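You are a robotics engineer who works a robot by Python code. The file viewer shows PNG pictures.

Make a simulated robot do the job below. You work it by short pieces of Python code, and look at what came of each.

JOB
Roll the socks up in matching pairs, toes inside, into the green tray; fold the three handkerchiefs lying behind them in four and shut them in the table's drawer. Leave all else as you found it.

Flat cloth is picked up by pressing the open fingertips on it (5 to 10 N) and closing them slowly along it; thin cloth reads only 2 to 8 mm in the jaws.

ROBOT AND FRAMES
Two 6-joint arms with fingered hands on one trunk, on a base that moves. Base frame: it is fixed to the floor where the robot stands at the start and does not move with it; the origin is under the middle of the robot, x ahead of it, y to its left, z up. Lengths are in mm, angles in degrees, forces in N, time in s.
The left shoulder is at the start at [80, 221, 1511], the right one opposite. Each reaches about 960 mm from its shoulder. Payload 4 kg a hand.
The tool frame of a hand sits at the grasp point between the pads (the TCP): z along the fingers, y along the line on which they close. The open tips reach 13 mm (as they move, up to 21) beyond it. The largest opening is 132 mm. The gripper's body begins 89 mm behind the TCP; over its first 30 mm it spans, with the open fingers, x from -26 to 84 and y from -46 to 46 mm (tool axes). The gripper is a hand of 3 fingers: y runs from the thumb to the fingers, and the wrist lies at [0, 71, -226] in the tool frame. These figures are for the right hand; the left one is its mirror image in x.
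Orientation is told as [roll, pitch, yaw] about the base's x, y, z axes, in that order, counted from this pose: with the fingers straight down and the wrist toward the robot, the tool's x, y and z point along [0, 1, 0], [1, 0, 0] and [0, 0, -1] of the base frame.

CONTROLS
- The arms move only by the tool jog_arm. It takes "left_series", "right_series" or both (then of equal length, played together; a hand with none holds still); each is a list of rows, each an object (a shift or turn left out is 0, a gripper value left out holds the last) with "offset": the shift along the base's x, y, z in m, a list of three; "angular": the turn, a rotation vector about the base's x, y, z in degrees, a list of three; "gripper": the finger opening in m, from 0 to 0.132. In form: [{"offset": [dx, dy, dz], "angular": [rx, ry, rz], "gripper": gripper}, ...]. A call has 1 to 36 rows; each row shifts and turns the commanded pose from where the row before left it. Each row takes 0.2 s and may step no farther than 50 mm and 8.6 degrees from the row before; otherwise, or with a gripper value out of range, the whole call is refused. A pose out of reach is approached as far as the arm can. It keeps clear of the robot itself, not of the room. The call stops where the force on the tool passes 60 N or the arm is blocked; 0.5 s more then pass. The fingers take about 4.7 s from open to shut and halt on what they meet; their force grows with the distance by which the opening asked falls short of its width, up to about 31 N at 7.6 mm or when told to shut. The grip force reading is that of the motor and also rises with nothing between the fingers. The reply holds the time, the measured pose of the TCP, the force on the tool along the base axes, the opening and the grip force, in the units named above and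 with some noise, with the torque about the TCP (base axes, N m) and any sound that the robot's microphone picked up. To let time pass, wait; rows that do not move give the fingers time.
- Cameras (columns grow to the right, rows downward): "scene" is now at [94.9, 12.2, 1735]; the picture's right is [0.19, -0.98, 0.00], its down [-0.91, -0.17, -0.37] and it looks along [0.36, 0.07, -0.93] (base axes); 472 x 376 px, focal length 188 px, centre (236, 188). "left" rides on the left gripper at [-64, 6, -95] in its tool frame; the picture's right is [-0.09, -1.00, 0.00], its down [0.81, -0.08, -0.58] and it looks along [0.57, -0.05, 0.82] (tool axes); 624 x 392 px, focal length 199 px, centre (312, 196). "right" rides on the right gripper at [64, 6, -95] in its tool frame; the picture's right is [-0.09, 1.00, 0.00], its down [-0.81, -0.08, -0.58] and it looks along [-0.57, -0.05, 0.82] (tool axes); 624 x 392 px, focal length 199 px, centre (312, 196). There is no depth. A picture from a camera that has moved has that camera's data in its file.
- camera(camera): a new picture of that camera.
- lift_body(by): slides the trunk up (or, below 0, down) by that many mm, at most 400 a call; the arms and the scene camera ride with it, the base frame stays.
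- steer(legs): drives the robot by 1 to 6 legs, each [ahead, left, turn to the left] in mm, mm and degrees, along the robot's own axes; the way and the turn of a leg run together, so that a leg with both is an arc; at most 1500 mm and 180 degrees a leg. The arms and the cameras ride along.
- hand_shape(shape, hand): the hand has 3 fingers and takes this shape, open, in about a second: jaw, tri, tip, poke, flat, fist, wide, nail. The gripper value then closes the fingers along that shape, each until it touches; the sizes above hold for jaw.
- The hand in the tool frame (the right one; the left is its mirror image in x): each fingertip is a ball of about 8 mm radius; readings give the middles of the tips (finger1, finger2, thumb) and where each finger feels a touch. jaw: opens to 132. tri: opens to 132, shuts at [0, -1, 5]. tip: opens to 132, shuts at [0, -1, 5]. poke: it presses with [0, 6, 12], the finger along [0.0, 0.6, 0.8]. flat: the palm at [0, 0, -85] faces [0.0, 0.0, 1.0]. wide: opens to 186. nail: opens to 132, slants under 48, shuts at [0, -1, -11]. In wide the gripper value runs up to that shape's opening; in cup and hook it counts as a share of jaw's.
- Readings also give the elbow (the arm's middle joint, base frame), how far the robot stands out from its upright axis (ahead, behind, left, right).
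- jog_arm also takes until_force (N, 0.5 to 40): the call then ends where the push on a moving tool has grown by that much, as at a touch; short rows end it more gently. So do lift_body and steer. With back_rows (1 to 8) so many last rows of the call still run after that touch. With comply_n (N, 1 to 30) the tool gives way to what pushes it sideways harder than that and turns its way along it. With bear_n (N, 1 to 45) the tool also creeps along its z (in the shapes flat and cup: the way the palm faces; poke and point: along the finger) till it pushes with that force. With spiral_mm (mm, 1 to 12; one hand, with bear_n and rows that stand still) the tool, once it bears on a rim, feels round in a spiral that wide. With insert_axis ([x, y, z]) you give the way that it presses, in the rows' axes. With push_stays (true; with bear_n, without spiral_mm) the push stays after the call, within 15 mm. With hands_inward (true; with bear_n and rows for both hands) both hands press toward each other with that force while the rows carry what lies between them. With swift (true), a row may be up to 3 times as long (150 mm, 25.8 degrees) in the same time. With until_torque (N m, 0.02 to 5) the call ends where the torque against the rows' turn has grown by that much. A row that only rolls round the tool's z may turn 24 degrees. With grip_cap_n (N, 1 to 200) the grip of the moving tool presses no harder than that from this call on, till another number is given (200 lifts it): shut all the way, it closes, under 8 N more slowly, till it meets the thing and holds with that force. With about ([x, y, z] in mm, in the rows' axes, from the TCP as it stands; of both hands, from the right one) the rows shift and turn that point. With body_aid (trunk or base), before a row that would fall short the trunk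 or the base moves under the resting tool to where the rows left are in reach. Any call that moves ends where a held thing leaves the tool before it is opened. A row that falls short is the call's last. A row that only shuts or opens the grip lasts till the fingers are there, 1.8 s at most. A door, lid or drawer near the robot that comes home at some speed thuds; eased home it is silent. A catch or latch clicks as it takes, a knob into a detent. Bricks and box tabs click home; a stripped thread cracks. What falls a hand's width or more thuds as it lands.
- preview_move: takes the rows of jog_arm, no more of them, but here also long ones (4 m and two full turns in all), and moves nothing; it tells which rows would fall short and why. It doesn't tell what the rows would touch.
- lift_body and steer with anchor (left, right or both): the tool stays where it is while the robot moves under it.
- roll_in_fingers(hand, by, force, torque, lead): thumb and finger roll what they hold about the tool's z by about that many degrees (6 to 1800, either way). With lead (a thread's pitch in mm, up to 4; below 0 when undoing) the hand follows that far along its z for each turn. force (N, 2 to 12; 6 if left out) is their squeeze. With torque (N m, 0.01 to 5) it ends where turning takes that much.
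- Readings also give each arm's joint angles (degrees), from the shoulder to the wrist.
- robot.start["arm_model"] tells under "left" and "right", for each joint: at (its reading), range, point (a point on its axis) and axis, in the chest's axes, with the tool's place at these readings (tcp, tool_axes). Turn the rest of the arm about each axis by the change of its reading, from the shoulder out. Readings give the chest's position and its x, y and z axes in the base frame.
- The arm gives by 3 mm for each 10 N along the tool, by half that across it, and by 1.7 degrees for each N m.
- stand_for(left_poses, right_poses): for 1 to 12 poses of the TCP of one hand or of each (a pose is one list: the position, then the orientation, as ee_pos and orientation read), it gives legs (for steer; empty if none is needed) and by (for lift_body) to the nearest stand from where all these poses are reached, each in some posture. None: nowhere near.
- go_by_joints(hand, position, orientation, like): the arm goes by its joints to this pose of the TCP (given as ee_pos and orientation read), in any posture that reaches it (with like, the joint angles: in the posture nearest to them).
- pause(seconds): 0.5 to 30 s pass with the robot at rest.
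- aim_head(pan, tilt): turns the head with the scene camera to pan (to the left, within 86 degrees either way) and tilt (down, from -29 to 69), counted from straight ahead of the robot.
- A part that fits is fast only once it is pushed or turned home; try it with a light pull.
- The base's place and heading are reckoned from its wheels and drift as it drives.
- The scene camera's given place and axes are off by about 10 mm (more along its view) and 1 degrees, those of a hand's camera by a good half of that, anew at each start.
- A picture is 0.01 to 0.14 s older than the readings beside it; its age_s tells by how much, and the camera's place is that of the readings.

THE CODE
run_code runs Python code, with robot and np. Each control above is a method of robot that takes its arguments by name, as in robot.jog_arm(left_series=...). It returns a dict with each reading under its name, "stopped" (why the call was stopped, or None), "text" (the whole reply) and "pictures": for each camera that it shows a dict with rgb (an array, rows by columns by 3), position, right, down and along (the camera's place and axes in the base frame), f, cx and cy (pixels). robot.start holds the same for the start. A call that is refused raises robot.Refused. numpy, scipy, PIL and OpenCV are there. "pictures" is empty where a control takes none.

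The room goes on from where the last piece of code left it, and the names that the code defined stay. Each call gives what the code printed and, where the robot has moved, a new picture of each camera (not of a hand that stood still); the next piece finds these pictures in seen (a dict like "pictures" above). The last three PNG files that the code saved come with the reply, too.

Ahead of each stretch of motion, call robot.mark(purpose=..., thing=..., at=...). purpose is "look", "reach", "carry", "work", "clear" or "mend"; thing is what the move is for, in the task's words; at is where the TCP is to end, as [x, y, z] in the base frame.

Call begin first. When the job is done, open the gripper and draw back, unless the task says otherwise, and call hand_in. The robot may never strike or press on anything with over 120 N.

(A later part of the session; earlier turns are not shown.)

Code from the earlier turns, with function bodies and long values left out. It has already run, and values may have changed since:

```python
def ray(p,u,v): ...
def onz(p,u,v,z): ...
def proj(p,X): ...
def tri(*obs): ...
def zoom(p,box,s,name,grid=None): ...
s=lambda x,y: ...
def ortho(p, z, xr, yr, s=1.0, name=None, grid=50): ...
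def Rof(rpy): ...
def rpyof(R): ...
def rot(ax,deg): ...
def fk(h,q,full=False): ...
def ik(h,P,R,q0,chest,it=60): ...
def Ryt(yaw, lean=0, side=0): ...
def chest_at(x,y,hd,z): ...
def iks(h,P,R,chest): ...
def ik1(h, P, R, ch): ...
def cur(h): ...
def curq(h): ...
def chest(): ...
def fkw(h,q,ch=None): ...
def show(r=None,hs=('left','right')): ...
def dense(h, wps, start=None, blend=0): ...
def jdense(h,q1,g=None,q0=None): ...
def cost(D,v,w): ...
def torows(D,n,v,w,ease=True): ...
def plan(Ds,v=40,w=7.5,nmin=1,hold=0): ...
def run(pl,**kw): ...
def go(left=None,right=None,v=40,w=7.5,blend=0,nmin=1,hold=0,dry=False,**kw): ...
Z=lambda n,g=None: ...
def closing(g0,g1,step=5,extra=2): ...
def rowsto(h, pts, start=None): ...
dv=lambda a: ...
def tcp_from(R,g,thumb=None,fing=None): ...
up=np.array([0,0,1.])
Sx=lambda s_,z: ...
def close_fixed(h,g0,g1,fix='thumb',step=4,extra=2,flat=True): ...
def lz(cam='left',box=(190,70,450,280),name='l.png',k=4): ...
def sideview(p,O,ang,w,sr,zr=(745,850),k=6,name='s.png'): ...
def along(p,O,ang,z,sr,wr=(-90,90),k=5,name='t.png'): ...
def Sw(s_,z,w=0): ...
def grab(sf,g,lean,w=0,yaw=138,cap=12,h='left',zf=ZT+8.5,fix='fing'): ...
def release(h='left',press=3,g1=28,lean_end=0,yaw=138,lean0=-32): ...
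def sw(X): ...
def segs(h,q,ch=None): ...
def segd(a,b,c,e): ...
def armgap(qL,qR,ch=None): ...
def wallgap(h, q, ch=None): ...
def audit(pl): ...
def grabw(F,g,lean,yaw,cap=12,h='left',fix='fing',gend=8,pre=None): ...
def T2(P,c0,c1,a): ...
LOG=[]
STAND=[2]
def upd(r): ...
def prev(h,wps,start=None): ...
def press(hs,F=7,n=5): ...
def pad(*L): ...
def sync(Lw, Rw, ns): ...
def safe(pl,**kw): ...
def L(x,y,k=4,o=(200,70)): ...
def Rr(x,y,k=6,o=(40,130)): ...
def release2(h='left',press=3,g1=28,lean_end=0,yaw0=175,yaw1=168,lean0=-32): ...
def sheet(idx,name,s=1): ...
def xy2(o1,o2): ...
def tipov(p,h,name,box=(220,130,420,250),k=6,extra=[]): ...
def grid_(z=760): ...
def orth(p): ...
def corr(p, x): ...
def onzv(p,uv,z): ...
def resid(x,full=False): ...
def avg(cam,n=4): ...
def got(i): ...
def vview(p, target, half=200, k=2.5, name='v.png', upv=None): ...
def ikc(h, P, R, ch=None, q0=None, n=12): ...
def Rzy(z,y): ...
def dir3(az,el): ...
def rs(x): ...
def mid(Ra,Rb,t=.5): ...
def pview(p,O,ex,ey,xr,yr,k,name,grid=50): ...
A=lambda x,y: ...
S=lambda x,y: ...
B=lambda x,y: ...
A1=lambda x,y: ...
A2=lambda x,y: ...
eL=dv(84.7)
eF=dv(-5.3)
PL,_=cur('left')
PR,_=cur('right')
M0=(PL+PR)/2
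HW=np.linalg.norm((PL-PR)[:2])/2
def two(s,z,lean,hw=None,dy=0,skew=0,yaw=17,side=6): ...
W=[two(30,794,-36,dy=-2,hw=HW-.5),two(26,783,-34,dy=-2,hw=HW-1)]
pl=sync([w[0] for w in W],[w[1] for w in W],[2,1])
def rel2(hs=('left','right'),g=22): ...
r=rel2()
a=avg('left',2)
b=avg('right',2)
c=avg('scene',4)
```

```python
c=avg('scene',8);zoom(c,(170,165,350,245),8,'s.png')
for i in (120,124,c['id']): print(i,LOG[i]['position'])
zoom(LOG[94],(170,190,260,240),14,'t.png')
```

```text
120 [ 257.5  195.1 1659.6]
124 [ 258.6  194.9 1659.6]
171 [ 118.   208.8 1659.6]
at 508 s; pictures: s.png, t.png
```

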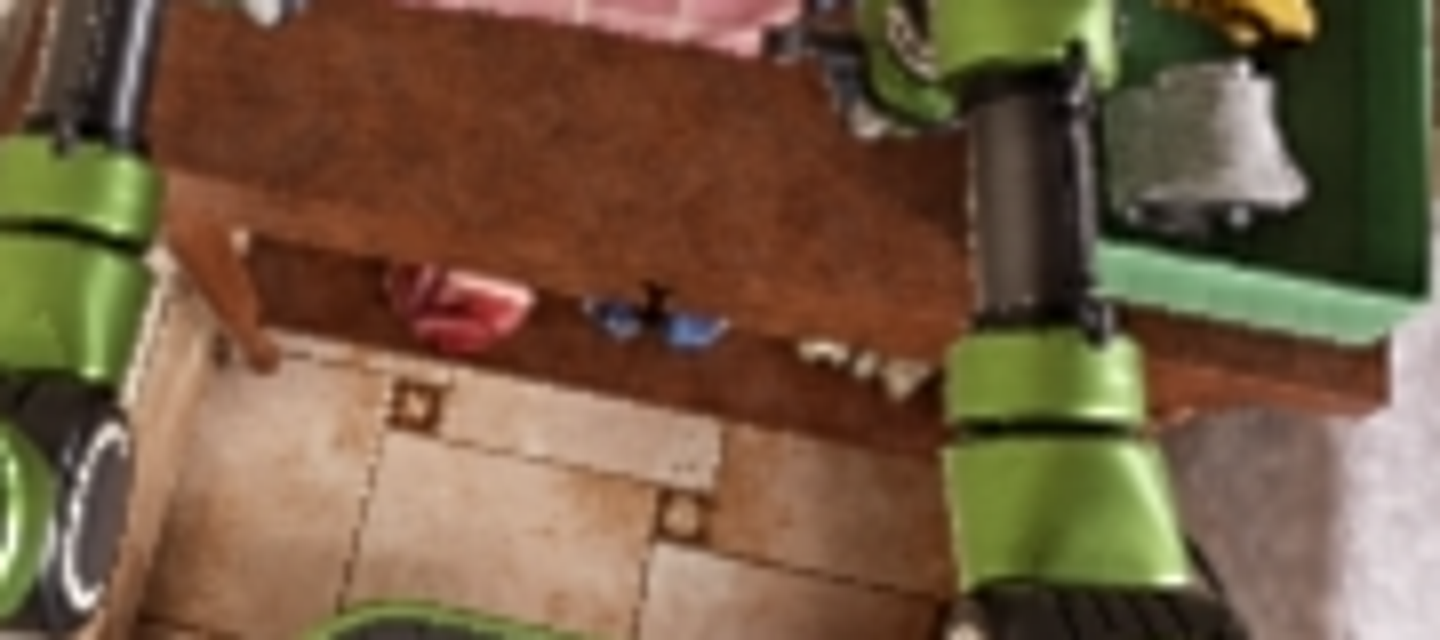

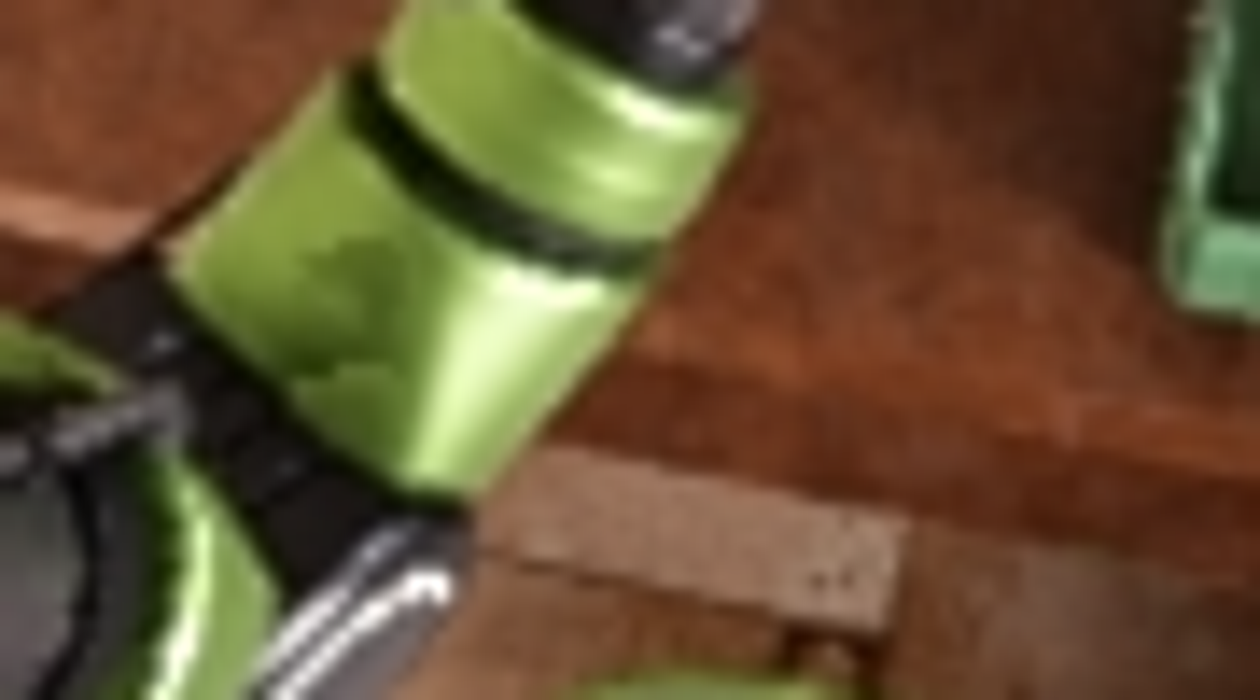

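```python
for z in(690,705,720): print(z,onz(c,251.6,204,z).round(),onz(c,252,200.8,z).round())
K=np.array([405,142,705.])
for h,yaw,sg in(('left',84.7,1),('right',-95.3,-1)):
  for side in(25,40,55):
    for lean in(0,-15):
      R=Ryt(yaw,lean,sg*side)
      print(h,side,lean,[ikc(h,K-eF*s,R,n=25)[:2] for s in(0,120,230)],prev(h,[(K-eF*100+up*120,R),(K,R),(K-eF*80,R),(K-eF*160,R),(K-eF*230,R)])[:150])
```

```text
690 [428. 143. 690.] [447. 142. 690.]
705 [423. 144. 705.] [441. 143. 705.]
720 [418. 145. 720.] [436. 144. 720.]
left 25 0 [([-40, -11, 0, 81, 33, -31, 98], True), ([-63, -22, 0, 89, 1, -22, 143], True), ([-99, -23, 0, 92, -44, -37, 172], False)] left hand would fall short: row 5 (row 5: joint 6 at its end (1 is at the shoulder); short by 67.0 mm and 0.0 degrees; another posture of the arm reac
left 25 -15 [([-49, -6, 0, 78, -1, -38, 134], True), ([-70, -15, 0, 86, -20, -40, 166], True), ([-96, -16, 0, 87, -33, -52, 172], False)] left hand would fall short: row 4, 5 (row 4: joint 6 at its end (1 is at the shoulder); short by 17.0 mm and 0.0 degrees; another posture of the arm r
left 40 0 [([-48, -13, 0, 77, 21, -11, 104], True), ([-80, -20, 0, 83, -62, -25, 172], False), ([-107, -17, 0, 82, -61, -52, 172], False)] left hand would fall short: row 3, 4, 5 (row 3: joint 6 at its end (1 is at the shoulder); short by 11.0 mm and 0.0 degrees; the last pose is in reach
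left 40 -15 [([-57, -8, 0, 74, -36, -26, 165], True), ([-83, -13, 0, 79, -51, -43, 172], False), ([-107, -10, 0, 76, -51, -61, 172], False)] left hand would fall short: row 3, 4, 5 (row 3: joint 6 at its end (1 is at the shoulder); short by 47.0 mm and 0.0 degrees; the last pose is in reach
left 55 0 [([-77, -12, 0, 50, 164, -34, -115], False), ([-100, -12, 0, 64, -88, -47, 172], False), ([-107, -12, 0, 69, -69, -61, 172], False)] left hand would fall short: row 1, 2, 3, 4, 5 (row 1: joint 6 at its end (1 is at the shoulder); short by 26.0 mm and 7.0 degrees; no clear posture re
left 55 -15 [([-68, -4, 0, 60, -83, -33, 172], False), ([-95, -5, 0, 61, -73, -54, 172], False), ([-107, -2, 0, 60, -62, -68, 172], False)] left hand would fall short: row 1, 2, 3, 4, 5 (row 1: joint 6 at its end (1 is at the shoulder); short by 32.0 mm and 9.0 degrees; no clear posture re
right 25 0 [([-30, -15, 0, 85, 42, -36, 84], True), ([-53, -28, 0, 93, 21, -21, 117], True), ([-104, -30, 0, 96, -48, -39, 172], False)] right hand would fall short: row 5 (row 5: joint 6 at its end (1 is at the shoulder); short by 54.0 mm and 0.0 degrees; another posture of the arm rea
right 25 -15 [([-42, -11, 0, 83, 6, -38, 122], True), ([-65, -22, 0, 91, -16, -37, 158], True), ([-98, -23, 0, 93, -34, -51, 172], False)] right hand would fall short: row 4, 5 (row 4: joint 6 at its end (1 is at the shoulder); short by 5.0 mm and 0.0 degrees; another posture of the arm r
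right 40 0 [([-37, -18, 0, 81, 53, -16, 66], True), ([-77, -27, 0, 87, -67, -21, 172], False), ([-107, -25, 0, 88, -59, -54, 172], False)] right hand would fall short: row 4, 5 (row 4: joint 6 at its end (1 is at the shoulder); short by 70.0 mm and 0.0 degrees; the last pose is in reach w
right 40 -15 [([-50, -14, 0, 79, -26, -22, 151], True), ([-80, -21, 0, 85, -52, -40, 172], False), ([-107, -18, 0, 83, -50, -63, 172], False)] right hand would fall short: row 3, 4, 5 (row 3: joint 6 at its end (1 is at the shoulder); short by 22.0 mm and 1.0 degrees; no clear posture reaches
right 55 0 [([-45, -18, 0, 72, 164, -10, -61], False), ([-89, -24, 0, 75, 83, 38, 55], True), ([-107, -21, 0, 78, -64, -64, 172], False)] right hand would fall short: row 1, 2, 3, 4, 5 (row 1: joint 6 at its end (1 is at the shoulder); short by 19.0 mm and 7.0 degrees; no clear posture r
right 55 -15 [([-63, -12, 0, 68, -86, -28, 172], False), ([-97, -13, 0, 68, -74, -55, 172], False), ([-107, -12, 0, 70, -59, -71, 172], False)] right hand would fall short: row 1, 2, 3, 4, 5 (row 1: joint 6 at its end (1 is at the shoulder); short by 25.0 mm and 9.0 degrees; no clear posture r
at 508 s; pictures: scene
```

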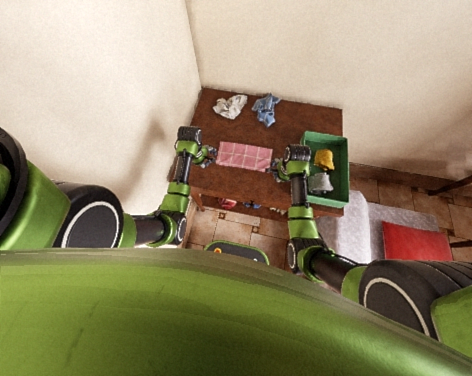

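```python
robot.mark(purpose='reach',thing='drawer knob',at=[420,144,708])
r=upd(robot.steer(legs=[[-80,0,0]]));STAND[0]+=1;print(r['robot x, y, heading'])
RK=Ryt(-95.3,0,-28)
Lw=[((600,235,990),Ryt(84.7,0,8),52)]
Rw=[((430,90,900),mid(cur('right')[1],RK,.5),50),((335,150,890),RK,50)]
pl=plan({'left':dense('left',Lw),'right':dense('right',Rw,blend=40)},v=30,w=8);r=safe(pl);show(r)
r=upd(robot.lift_body(by=-125));show(r);print(r['chest position'],r['left_elbow'],r['right_elbow'])
b=avg('right',4);a=avg('left',2);c=avg('scene',3)
zoom(b,(150,0,480,260),3.5,'r.png')
```

```text
[-55.3, 215.5, -5.5]
plan left n 15 margin 1 bad rows [] [ -7.  28.   0.  84.  39. -96. 104.]
rows 15 min arm gap 138 (row 8), wall gap 124, min z L 851 R 850
t 514.3 stopped None
  left [598.9, 234.1, 991.0] [-8.0, -0.1, 84.6] F [0.5, 0.4, -0.3] gap 51.3 gf 0.1 q [-7, 28, 0, 84, 39, -96, 104]
  right [333.5, 149.6, 890.4] [28.0, 0.1, -95.3] F [-1.3, 0.7, 0.6] gap 49.1 gf 0.1 q [-31, -22, 0, 121, 26, -58, 105]
t 516.4 stopped None
  left [598.7, 233.5, 867.2] [-8.0, -0.1, 84.6] F [1.0, 0.0, 0.3] gap 51.3 gf 0.1 q [-7, 28, 0, 85, 39, -97, 104]
  right [333.5, 150.1, 766.4] [28.0, 0.1, -95.3] F [-1.1, 1.0, 0.7] gap 49.1 gf 0.0 q [-31, -22, 0, 121, 26, -58, 105]
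[-52.3, 213.3, 1310.7] [249.0, 380.0, 997.0] [-91.0, -59.0, 949.0]
at 516 s; pictures: scene, right, left, r.png
```

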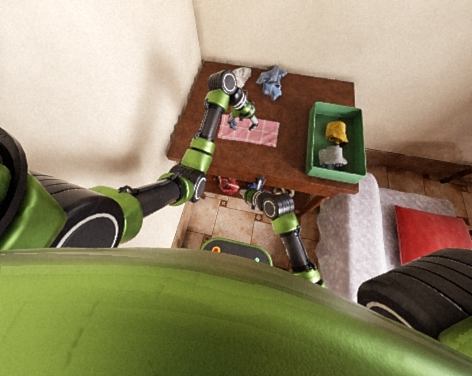

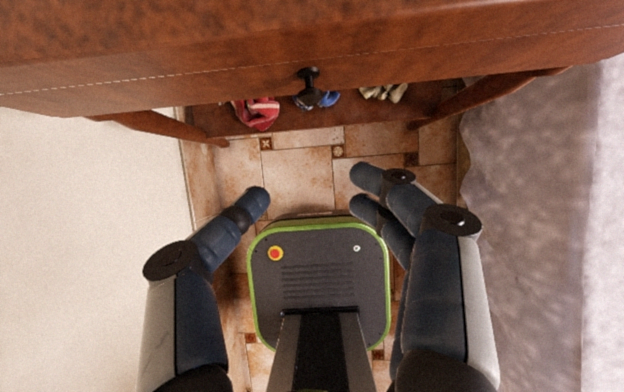

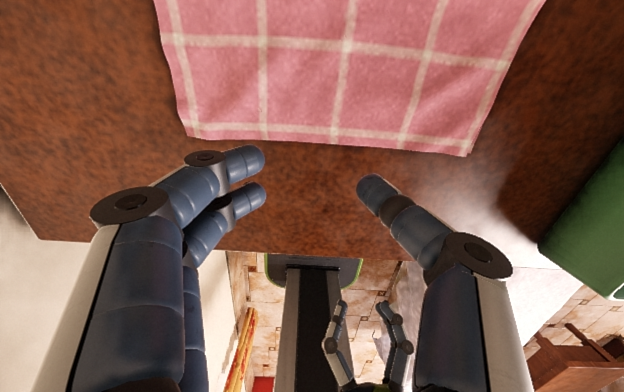

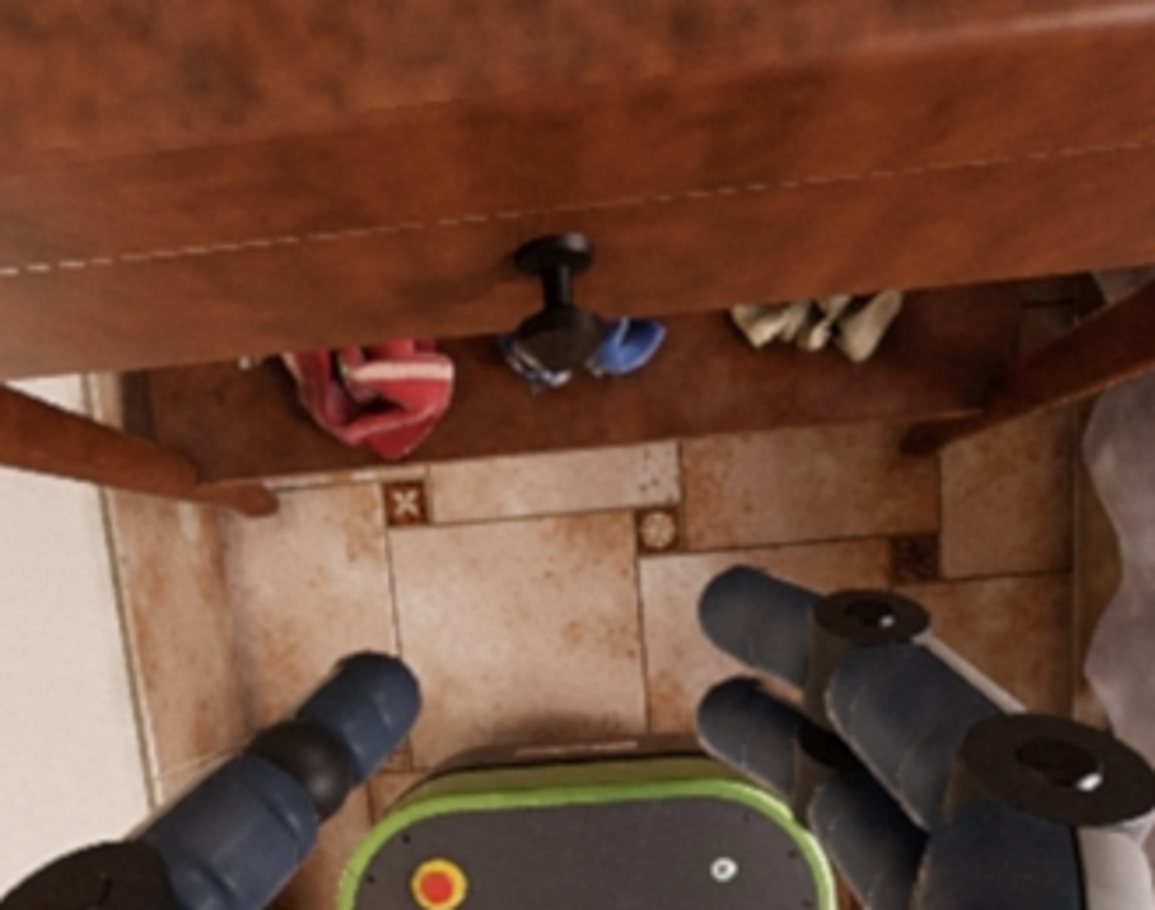

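```python
zoom(c,(235,165,295,215),16,'s.png');zoom(b,(280,55,340,120),14,'r.png')
ortho(b,760,(380,480),(20,280),4,'t.png',20);
print(b['position'])
for x in(405,412,420,435):
    o,dd=ray(b,309,97);print('head',(o+dd*(x-o[0])/dd[0]).round());
for x in(430,435,440):
    o,dd=ray(b,308.3,73);print('rose',(o+dd*(x-o[0])/dd[0]).round());
```

```text
[348.66353739 140.49208244 886.98796326]
head [405. 139. 730.]
head [412. 139. 710.]
head [420. 139. 688.]
head [435. 138. 646.]
rose [430. 136. 712.]
rose [435. 136. 701.]
rose [440. 136. 690.]
at 516 s; pictures: s.png, r.png, t.png
```

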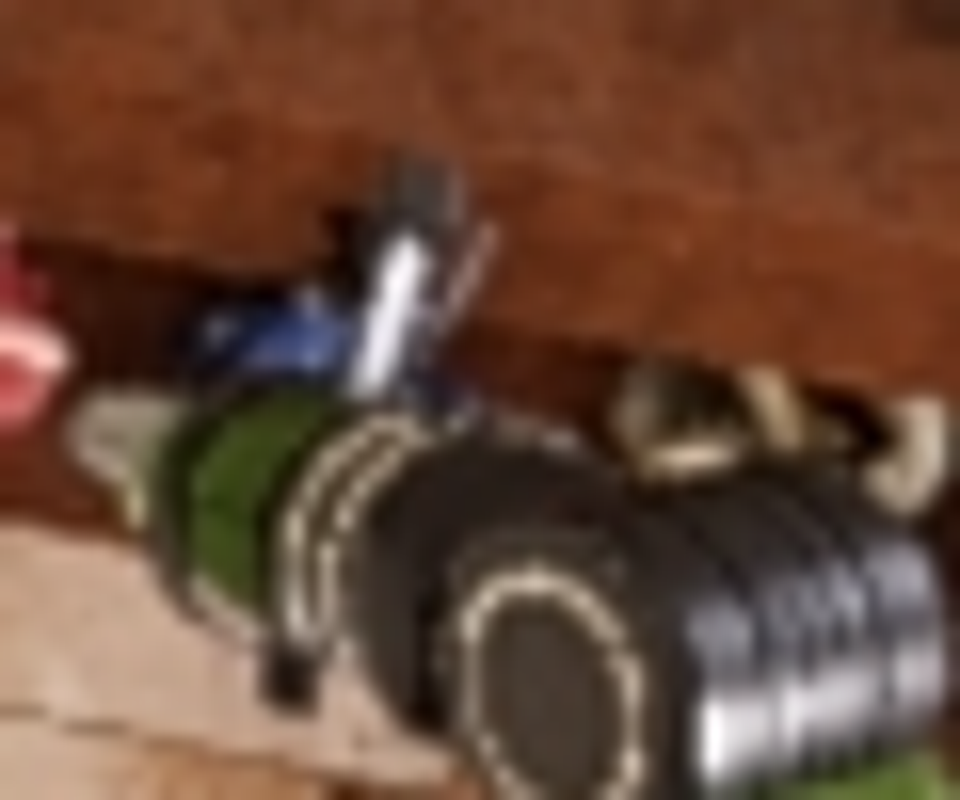

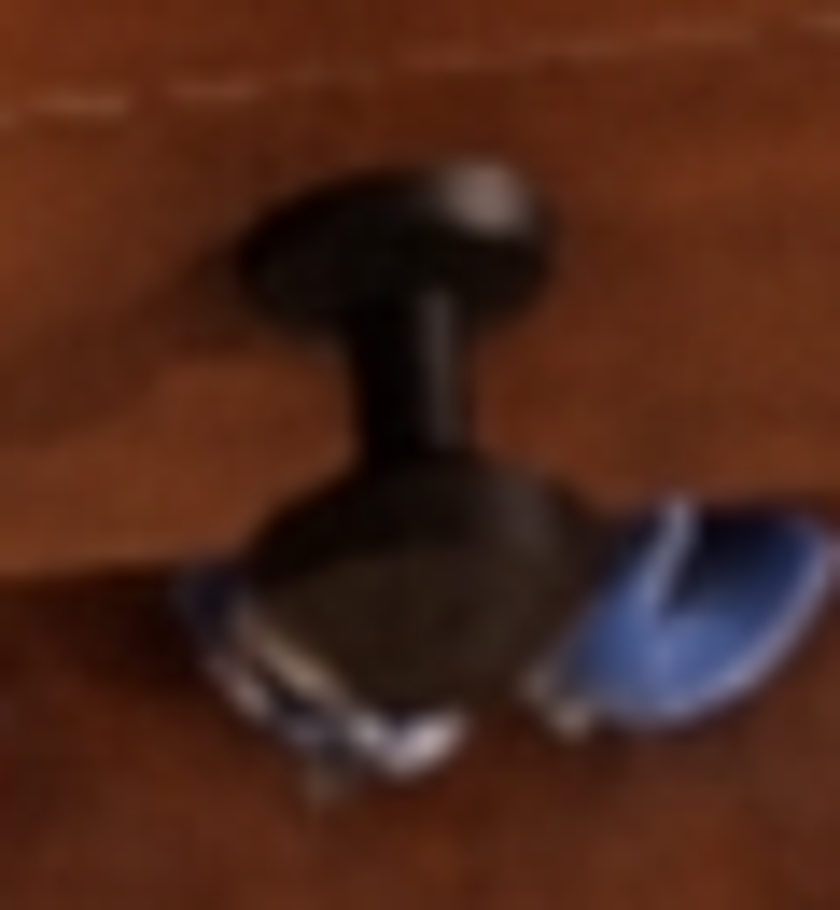

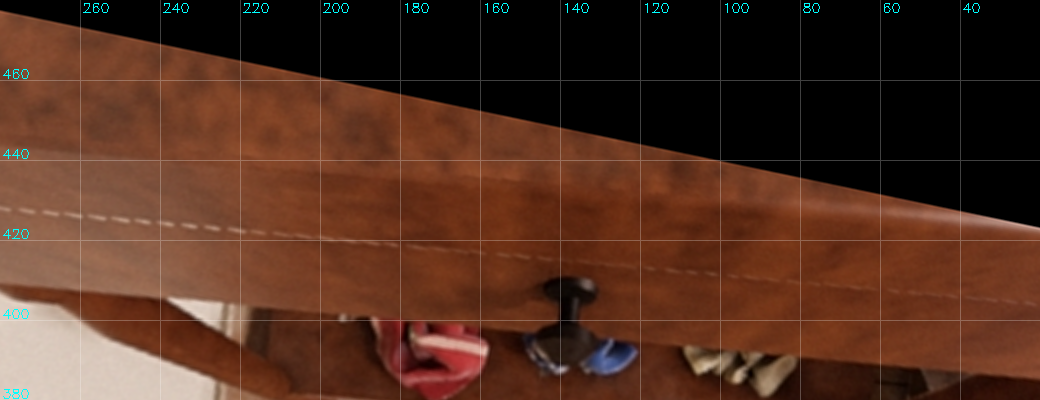

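```python
bp=b;RK=Ryt(-95.3,0,-32)
pl=plan({'right':dense('right',[((380,143,725),RK,46)])},v=22);r=safe(pl);show(r,['right'])
b=avg('right',4);tipov(b,'right','r.png',box=(230,70,400,240),k=6)
```

```text
rows 4 min arm gap 166 (row 0), wall gap 151, min z L 867 R 725
t 517.7 stopped None
  right [379.7, 142.2, 724.7] [31.7, -0.3, -95.3] F [-1.2, 0.7, 0.5] gap 46.6 gf 0.0 q [-27, -17, 0, 110, 30, -52, 95]
at 518 s; pictures: scene, right, r.png
```

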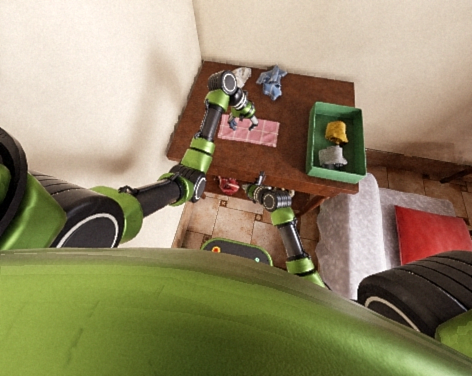

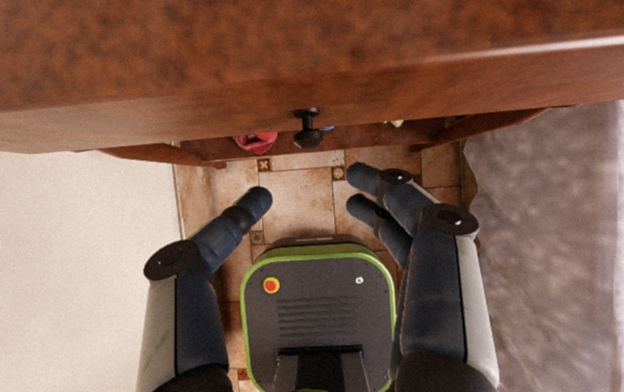

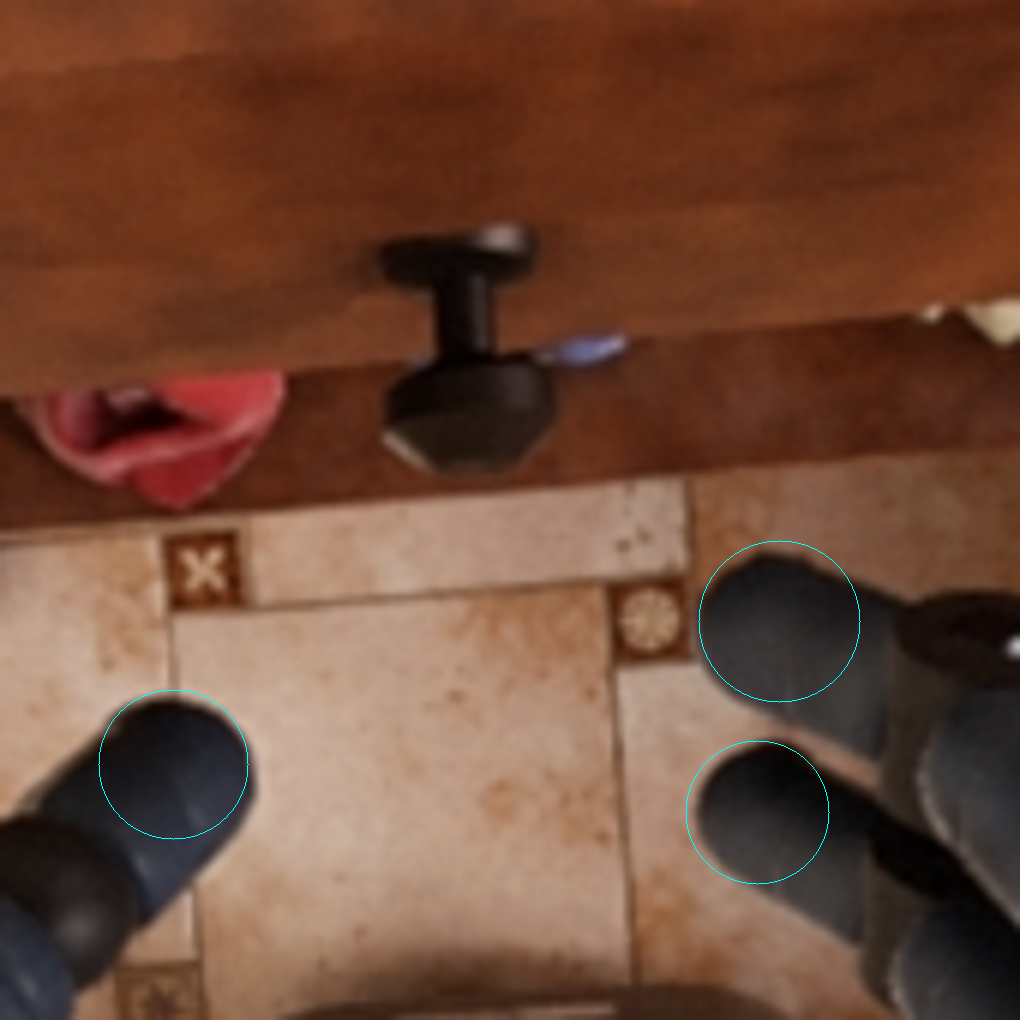

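```python
A1=lambda x,y:(bp,280+x/14,55+y/14);A2=lambda x,y:(b,230+x/6,70+y/6)
for n,p1,p2 in[('headL',(238,600),(384,422)),('headR',(605,555),(558,408)),('roseL',(238,270),(378,264)),('roseR',(555,235),(538,250))]:
    print(n,tri(A1(*p1),A2(*p2)))
```

```text
headL (array([432.41311912, 151.3003594 , 657.05176109]), [0.4448603924092713, 0.44486039240923775])
headR (array([427.64844244, 123.83683192, 665.06377512]), [0.3717668843820879, 0.37176688438207595])
roseL (array([455.17601715, 147.25347147, 659.91326213]), [0.08219539833876714, 0.08219539833875286])
roseR (array([452.18927571, 123.04268499, 661.53454151]), [0.015959068508852405, 0.01595906850887903])
at 518 s; pictures: none, as the robot has not moved
```

```python
K=np.array([427,137.8,663.])
for side in(40,46,52):
    R=Ryt(-95.3,0,-side)
    q=curq('right');out=[]
    for s in range(0,321,40):
        q,ok,m=ik('right',K-eF*s,R,q,chest());out.append((s,q.round().astype(int).tolist(),bool(ok)))
    print(side,out[0],out[4],out[6],out[7],out[8],prev('right',[(K-eF*30,R),(K,R)]+[(K-eF*s,R) for s in range(40,321,40)])[:200])
```

```text
40 (0, [-25, -12, 0, 91, 40, -36, 75], True) (160, [-49, -31, 0, 104, 8, -20, 118], True) (240, [-80, -36, 0, 107, -49, -30, 172], False) (280, [-102, -34, 0, 107, -57, -47, 172], False) (320, [-107, -33, 0, 107, -54, -59, 172], False) right hand would fall short: row 8, 9, 10 (row 8: joint 6 at its end (1 is at the shoulder); short by 22.0 mm and 0.0 degrees; no clear posture reaches the last pose from here; it does with the base -
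46 (0, [-26, -13, 0, 90, 45, -28, 67], True) (160, [-54, -31, 0, 102, -18, -13, 142], True) (240, [-92, -34, 0, 103, -64, -39, 172], False) (280, [-107, -32, 0, 103, -63, -55, 172], False) (320, [-107, -31, 0, 104, -57, -64, 172], False) right hand would fall short: row 7, 8, 9, 10 (row 7: joint 6 at its end (1 is at the shoulder); short by 12.0 mm and 1.0 degrees; no clear posture reaches the last pose from here; it does with the bas
52 (0, [-28, -14, 0, 87, 54, -21, 55], True) (160, [-60, -31, 0, 98, -62, -13, 172], False) (240, [-101, -31, 0, 98, -72, -49, 172], False) (280, [-107, -30, 0, 99, -66, -60, 172], False) (320, [-107, -30, 0, 101, -60, -69, 172], False) right hand would fall short: row 6, 7, 8, 9, 10 (row 6: joint 6 at its end (1 is at the shoulder); short by 11.0 mm and 0.0 degrees; no clear posture reaches the last pose from here; it does with the
at 518 s; pictures: scene
```

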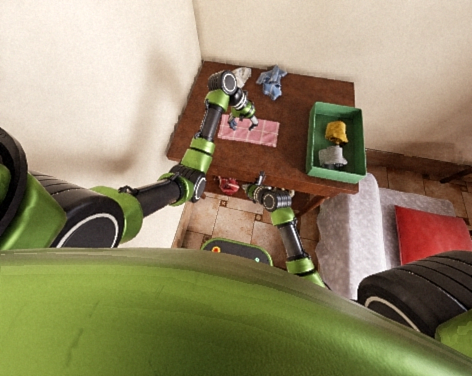

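```python
RK=Ryt(-95.3,0,-42);K=np.array([428,137.7,664.])
pl=plan({'right':dense('right',[(K-eF*28+up*14,RK,46),(K,RK,46)],blend=16)},v=14,w=4);audit(pl)
r=run(pl,until_force=8);show(r,['right'])
b=avg('right',3);tipov(b,'right','r.png',box=(230,110,400,250),k=6,extra=[(430,137.5,661)])
```

```text
rows 7 min arm gap 173 (row 6), wall gap 151, min z L 866 R 664
t 521.5 stopped None
  right [428.3, 138.1, 663.6] [42.1, 0.2, -95.3] F [-2.0, 1.1, 0.7] gap 46.6 gf 0.0 q [-25, -13, 0, 91, 42, -33, 73]
at 522 s; pictures: scene, right, r.png
```

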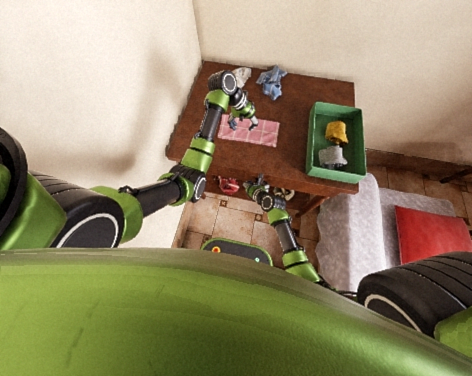

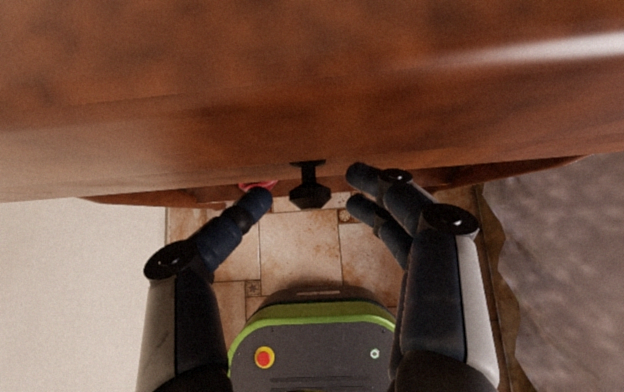

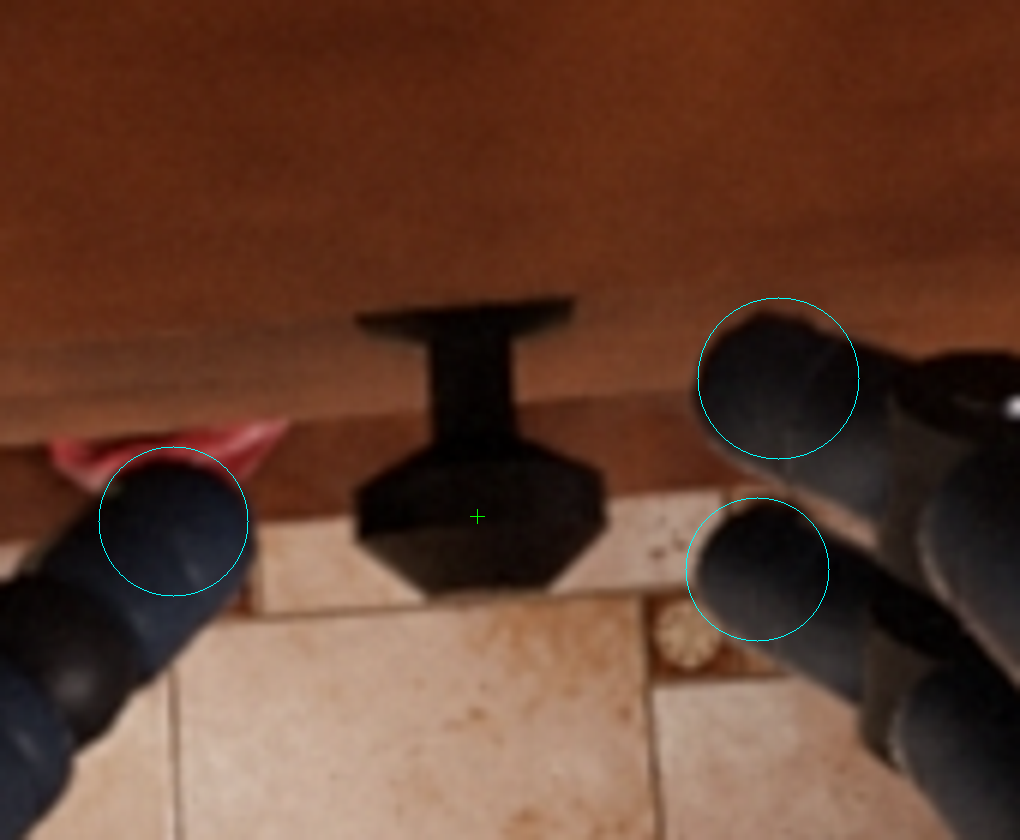

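```python
r=upd(robot.jog_arm(right_series=[{'gripper':.034,'offset':[.001,-.001,0]},{'gripper':0},{'gripper':0}],grip_cap_n=26));show(r,['right'])
robot.mark(purpose='work',thing='drawer',at=[165,162,664])
rows=[{'offset':(-eF*s/1000).tolist()} for s in(3,5,8,10,12,14,14,14)]
r=upd(robot.jog_arm(right_series=rows,comply_n=6));show(r,['right'])
b=avg('right',2)
```

```text
t 523.4 stopped None
  right [429.8, 137.1, 662.8] [42.2, 0.2, -95.2] F [0.1, 1.3, 0.8] gap 21.8 gf 17.9 q [-25, -13, 0, 91, 42, -33, 72]
   right_touch [[6.7, 11.0, 3.7], [-9.7, 12.4, 3.6], [-1.2, -14.0, 4.5]]
t 525.6 stopped None
  right [360.3, 145.1, 666.9] [43.2, 0.1, -95.2] F [20.7, -0.7, 3.5] gap 19.1 gf 26.2 q [-33, -22, 0, 98, 35, -26, 82]
   right_touch [[7.4, 12.7, 12.3], [-6.6, 14.6, 10.1], [-1.6, -11.8, 3.3]]
at 526 s; pictures: scene, right
```

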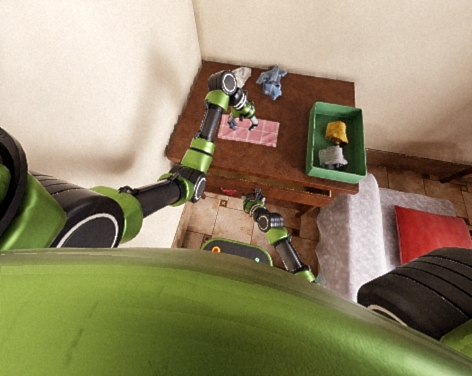

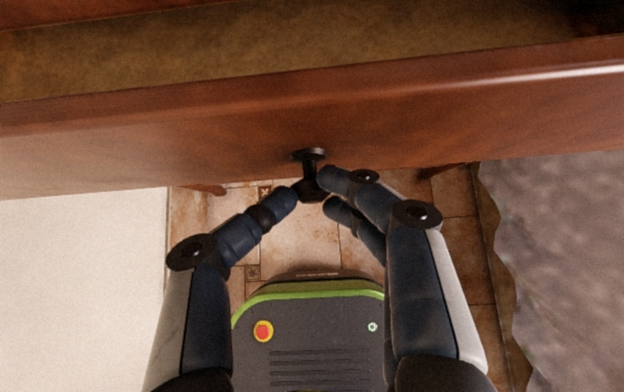

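```python
tipov(b,'right','r.png',box=(250,120,380,240),k=8);print(r['right_fingertips'],r['right_moment'])
print(onz(b,309,155,661),onz(b,311,192,661))
c=avg('scene',3);ortho(c,715,(250,520),(-350,620),1.4,'s.png',50);
```

```text
[[11.4, 12.6, 4.8], [-12.6, 15.3, 5.0], [0.4, -15.7, 1.9]] [-0.21, -0.13, -0.13]
[389.7988258  140.66843005 661.        ] [365.07943702 143.33577124 661.        ]
at 526 s; pictures: r.png, s.png
```

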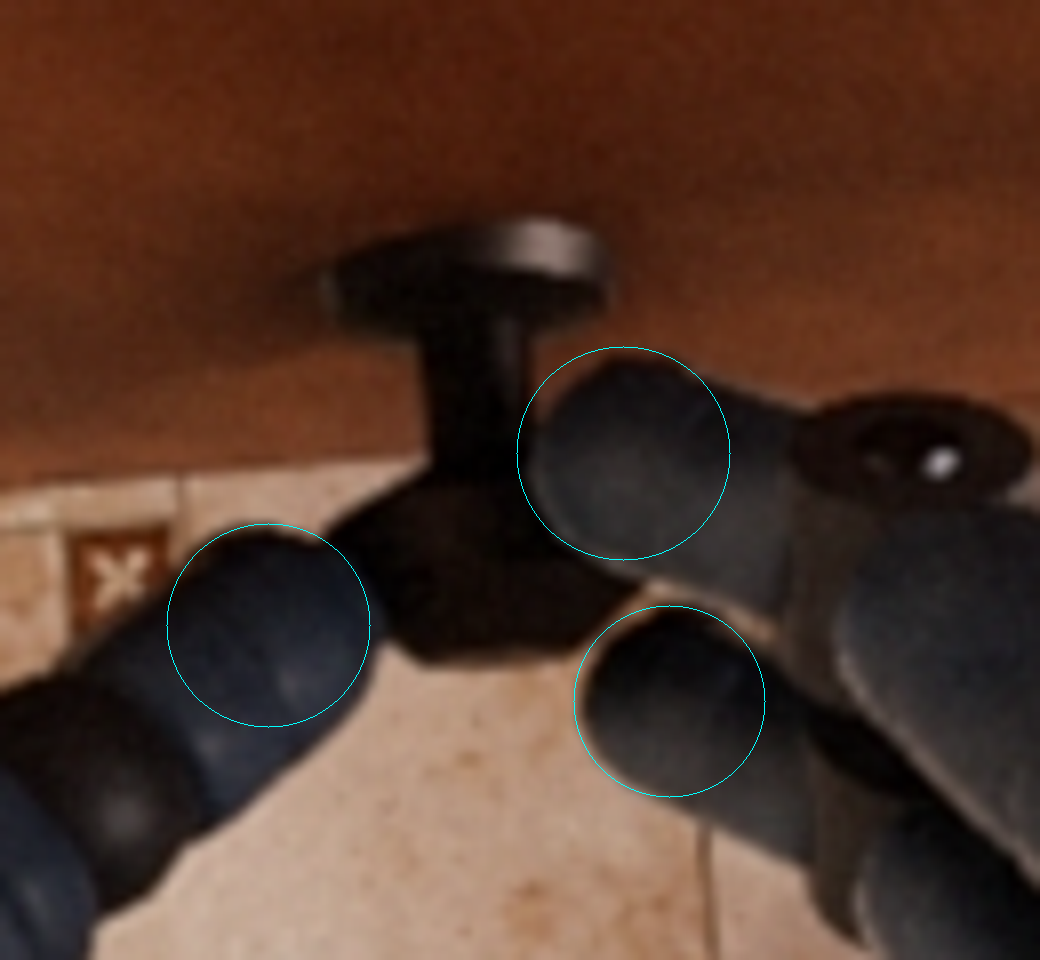

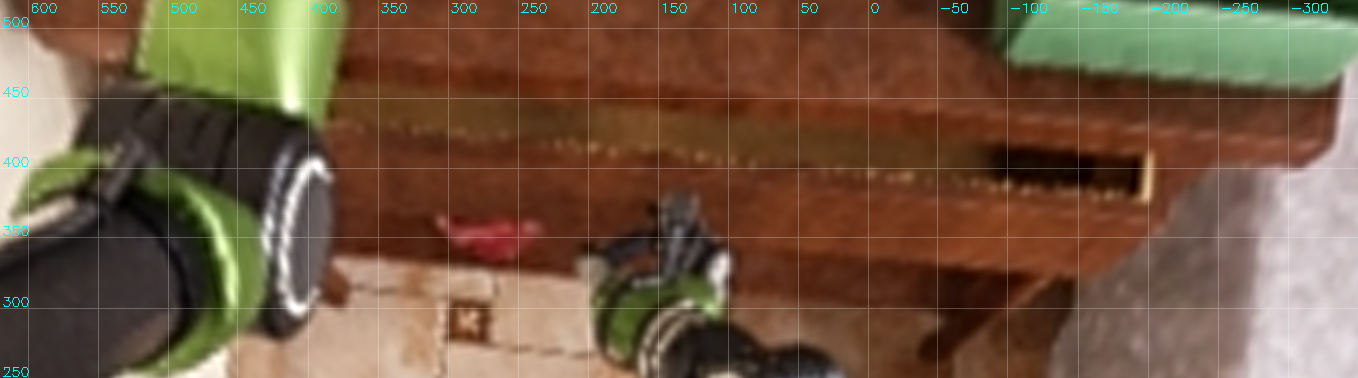

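```python
RK=Ryt(-95.3,0,-27);K=np.array([365.5,143.3,660.5]);P,R=cur('right')
pts=[(P+eF*3,R,None),(P+eF*4,R,29),((P+K)/2+eF,mid(R,RK),31),(K,RK,31),(K,RK,0),(K,RK,0)]
print(prev('right',[(K,RK)]+[(K-eF*s,RK) for s in range(30,241,30)])[:200])
r=upd(robot.jog_arm(right_series=rowsto('right',pts),grip_cap_n=200));show(r,['right'])
b=avg('right',2);tipov(b,'right','r.png',box=(250,120,380,240),k=8)
```

```text
right hand would fall short: row 9 (row 9: joint 6 at its end (1 is at the shoulder); short by 30.0 mm and 0.0 degrees; another posture of the arm reaches the last pose; with body_aid the robot looks 
t 529.0 stopped None
  right [352.9, 142.5, 655.9] [25.8, 0.0, -95.4] F [-5.2, 1.6, 0.6] gap 13.9 gf 30.5 q [-27, -17, 0, 100, 35, -48, 92]
   right_touch [[12.3, 12.0, 4.9], None, [2.9, -13.4, 5.4]]
at 529 s; pictures: scene, right, r.png
```

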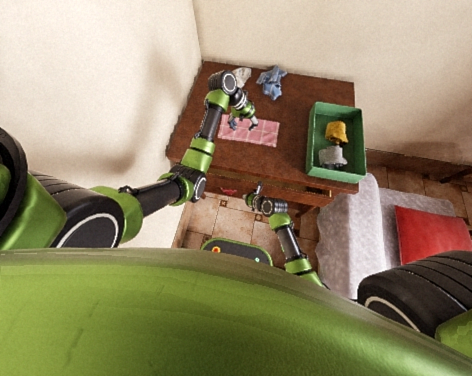

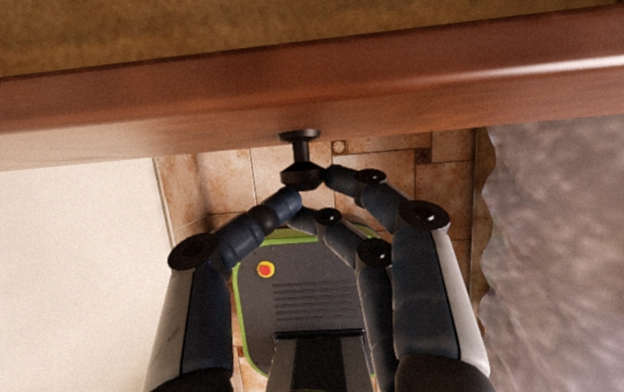

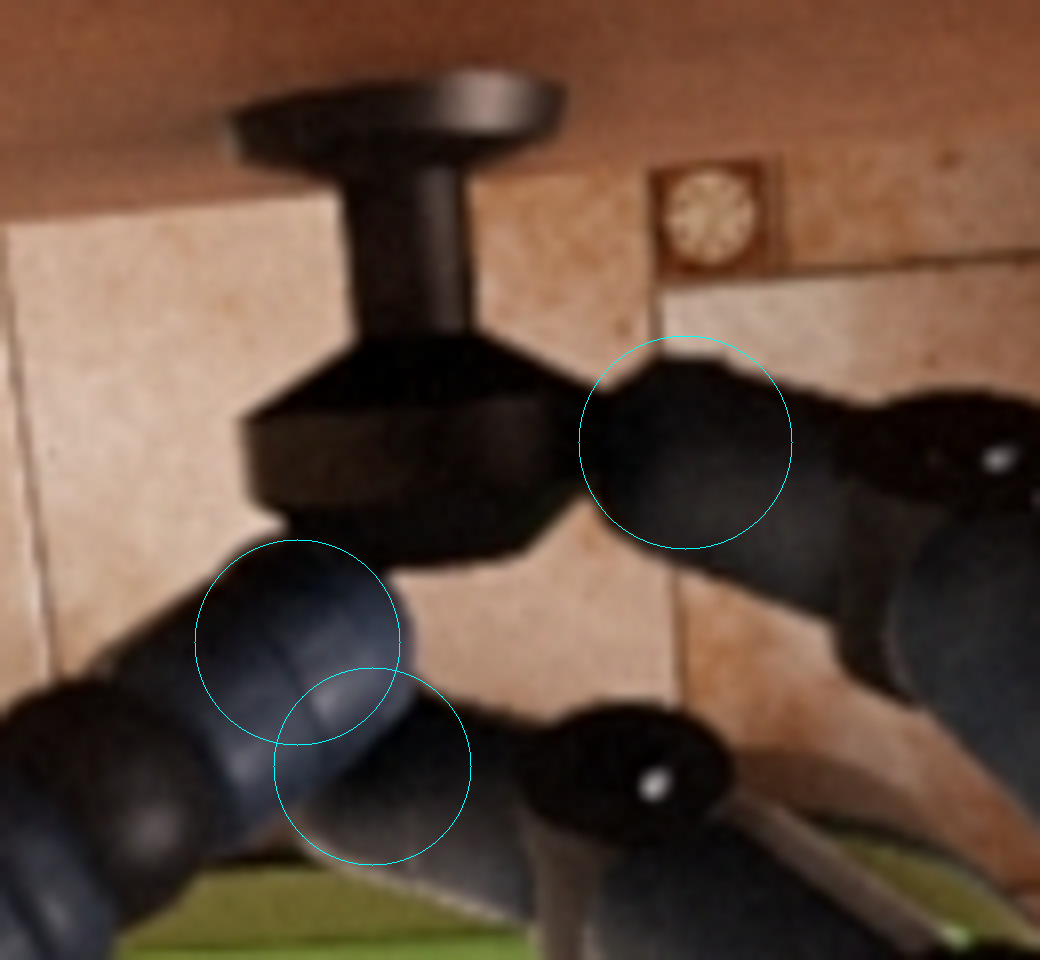

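```python
import inspect
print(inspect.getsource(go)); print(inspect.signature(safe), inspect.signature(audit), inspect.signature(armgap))
show()
ps=avg('scene');pr=avg('right');pl_=avg('left')
zoom(ps,(0,0,472,376),2.5,'s.png')
tipov(pr,'right','r.png',box=(170,90,470,300),k=4,extra=[(365,143.3,661)])
zoom(pl_,(0,0,624,392),2,'l.png')
```

```text
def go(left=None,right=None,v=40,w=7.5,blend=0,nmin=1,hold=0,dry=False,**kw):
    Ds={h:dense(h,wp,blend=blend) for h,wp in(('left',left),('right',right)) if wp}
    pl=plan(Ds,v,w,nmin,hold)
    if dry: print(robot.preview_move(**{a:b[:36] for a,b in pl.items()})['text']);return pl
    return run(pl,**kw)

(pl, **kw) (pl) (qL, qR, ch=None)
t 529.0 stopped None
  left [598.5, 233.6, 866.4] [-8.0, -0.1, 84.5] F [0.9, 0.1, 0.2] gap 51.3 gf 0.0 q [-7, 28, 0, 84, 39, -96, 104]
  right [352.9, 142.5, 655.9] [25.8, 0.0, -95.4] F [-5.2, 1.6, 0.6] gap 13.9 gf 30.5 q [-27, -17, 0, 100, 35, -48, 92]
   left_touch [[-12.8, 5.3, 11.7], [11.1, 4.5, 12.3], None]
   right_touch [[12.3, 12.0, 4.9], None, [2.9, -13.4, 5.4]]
at 529 s; pictures: s.png, r.png, l.png
```

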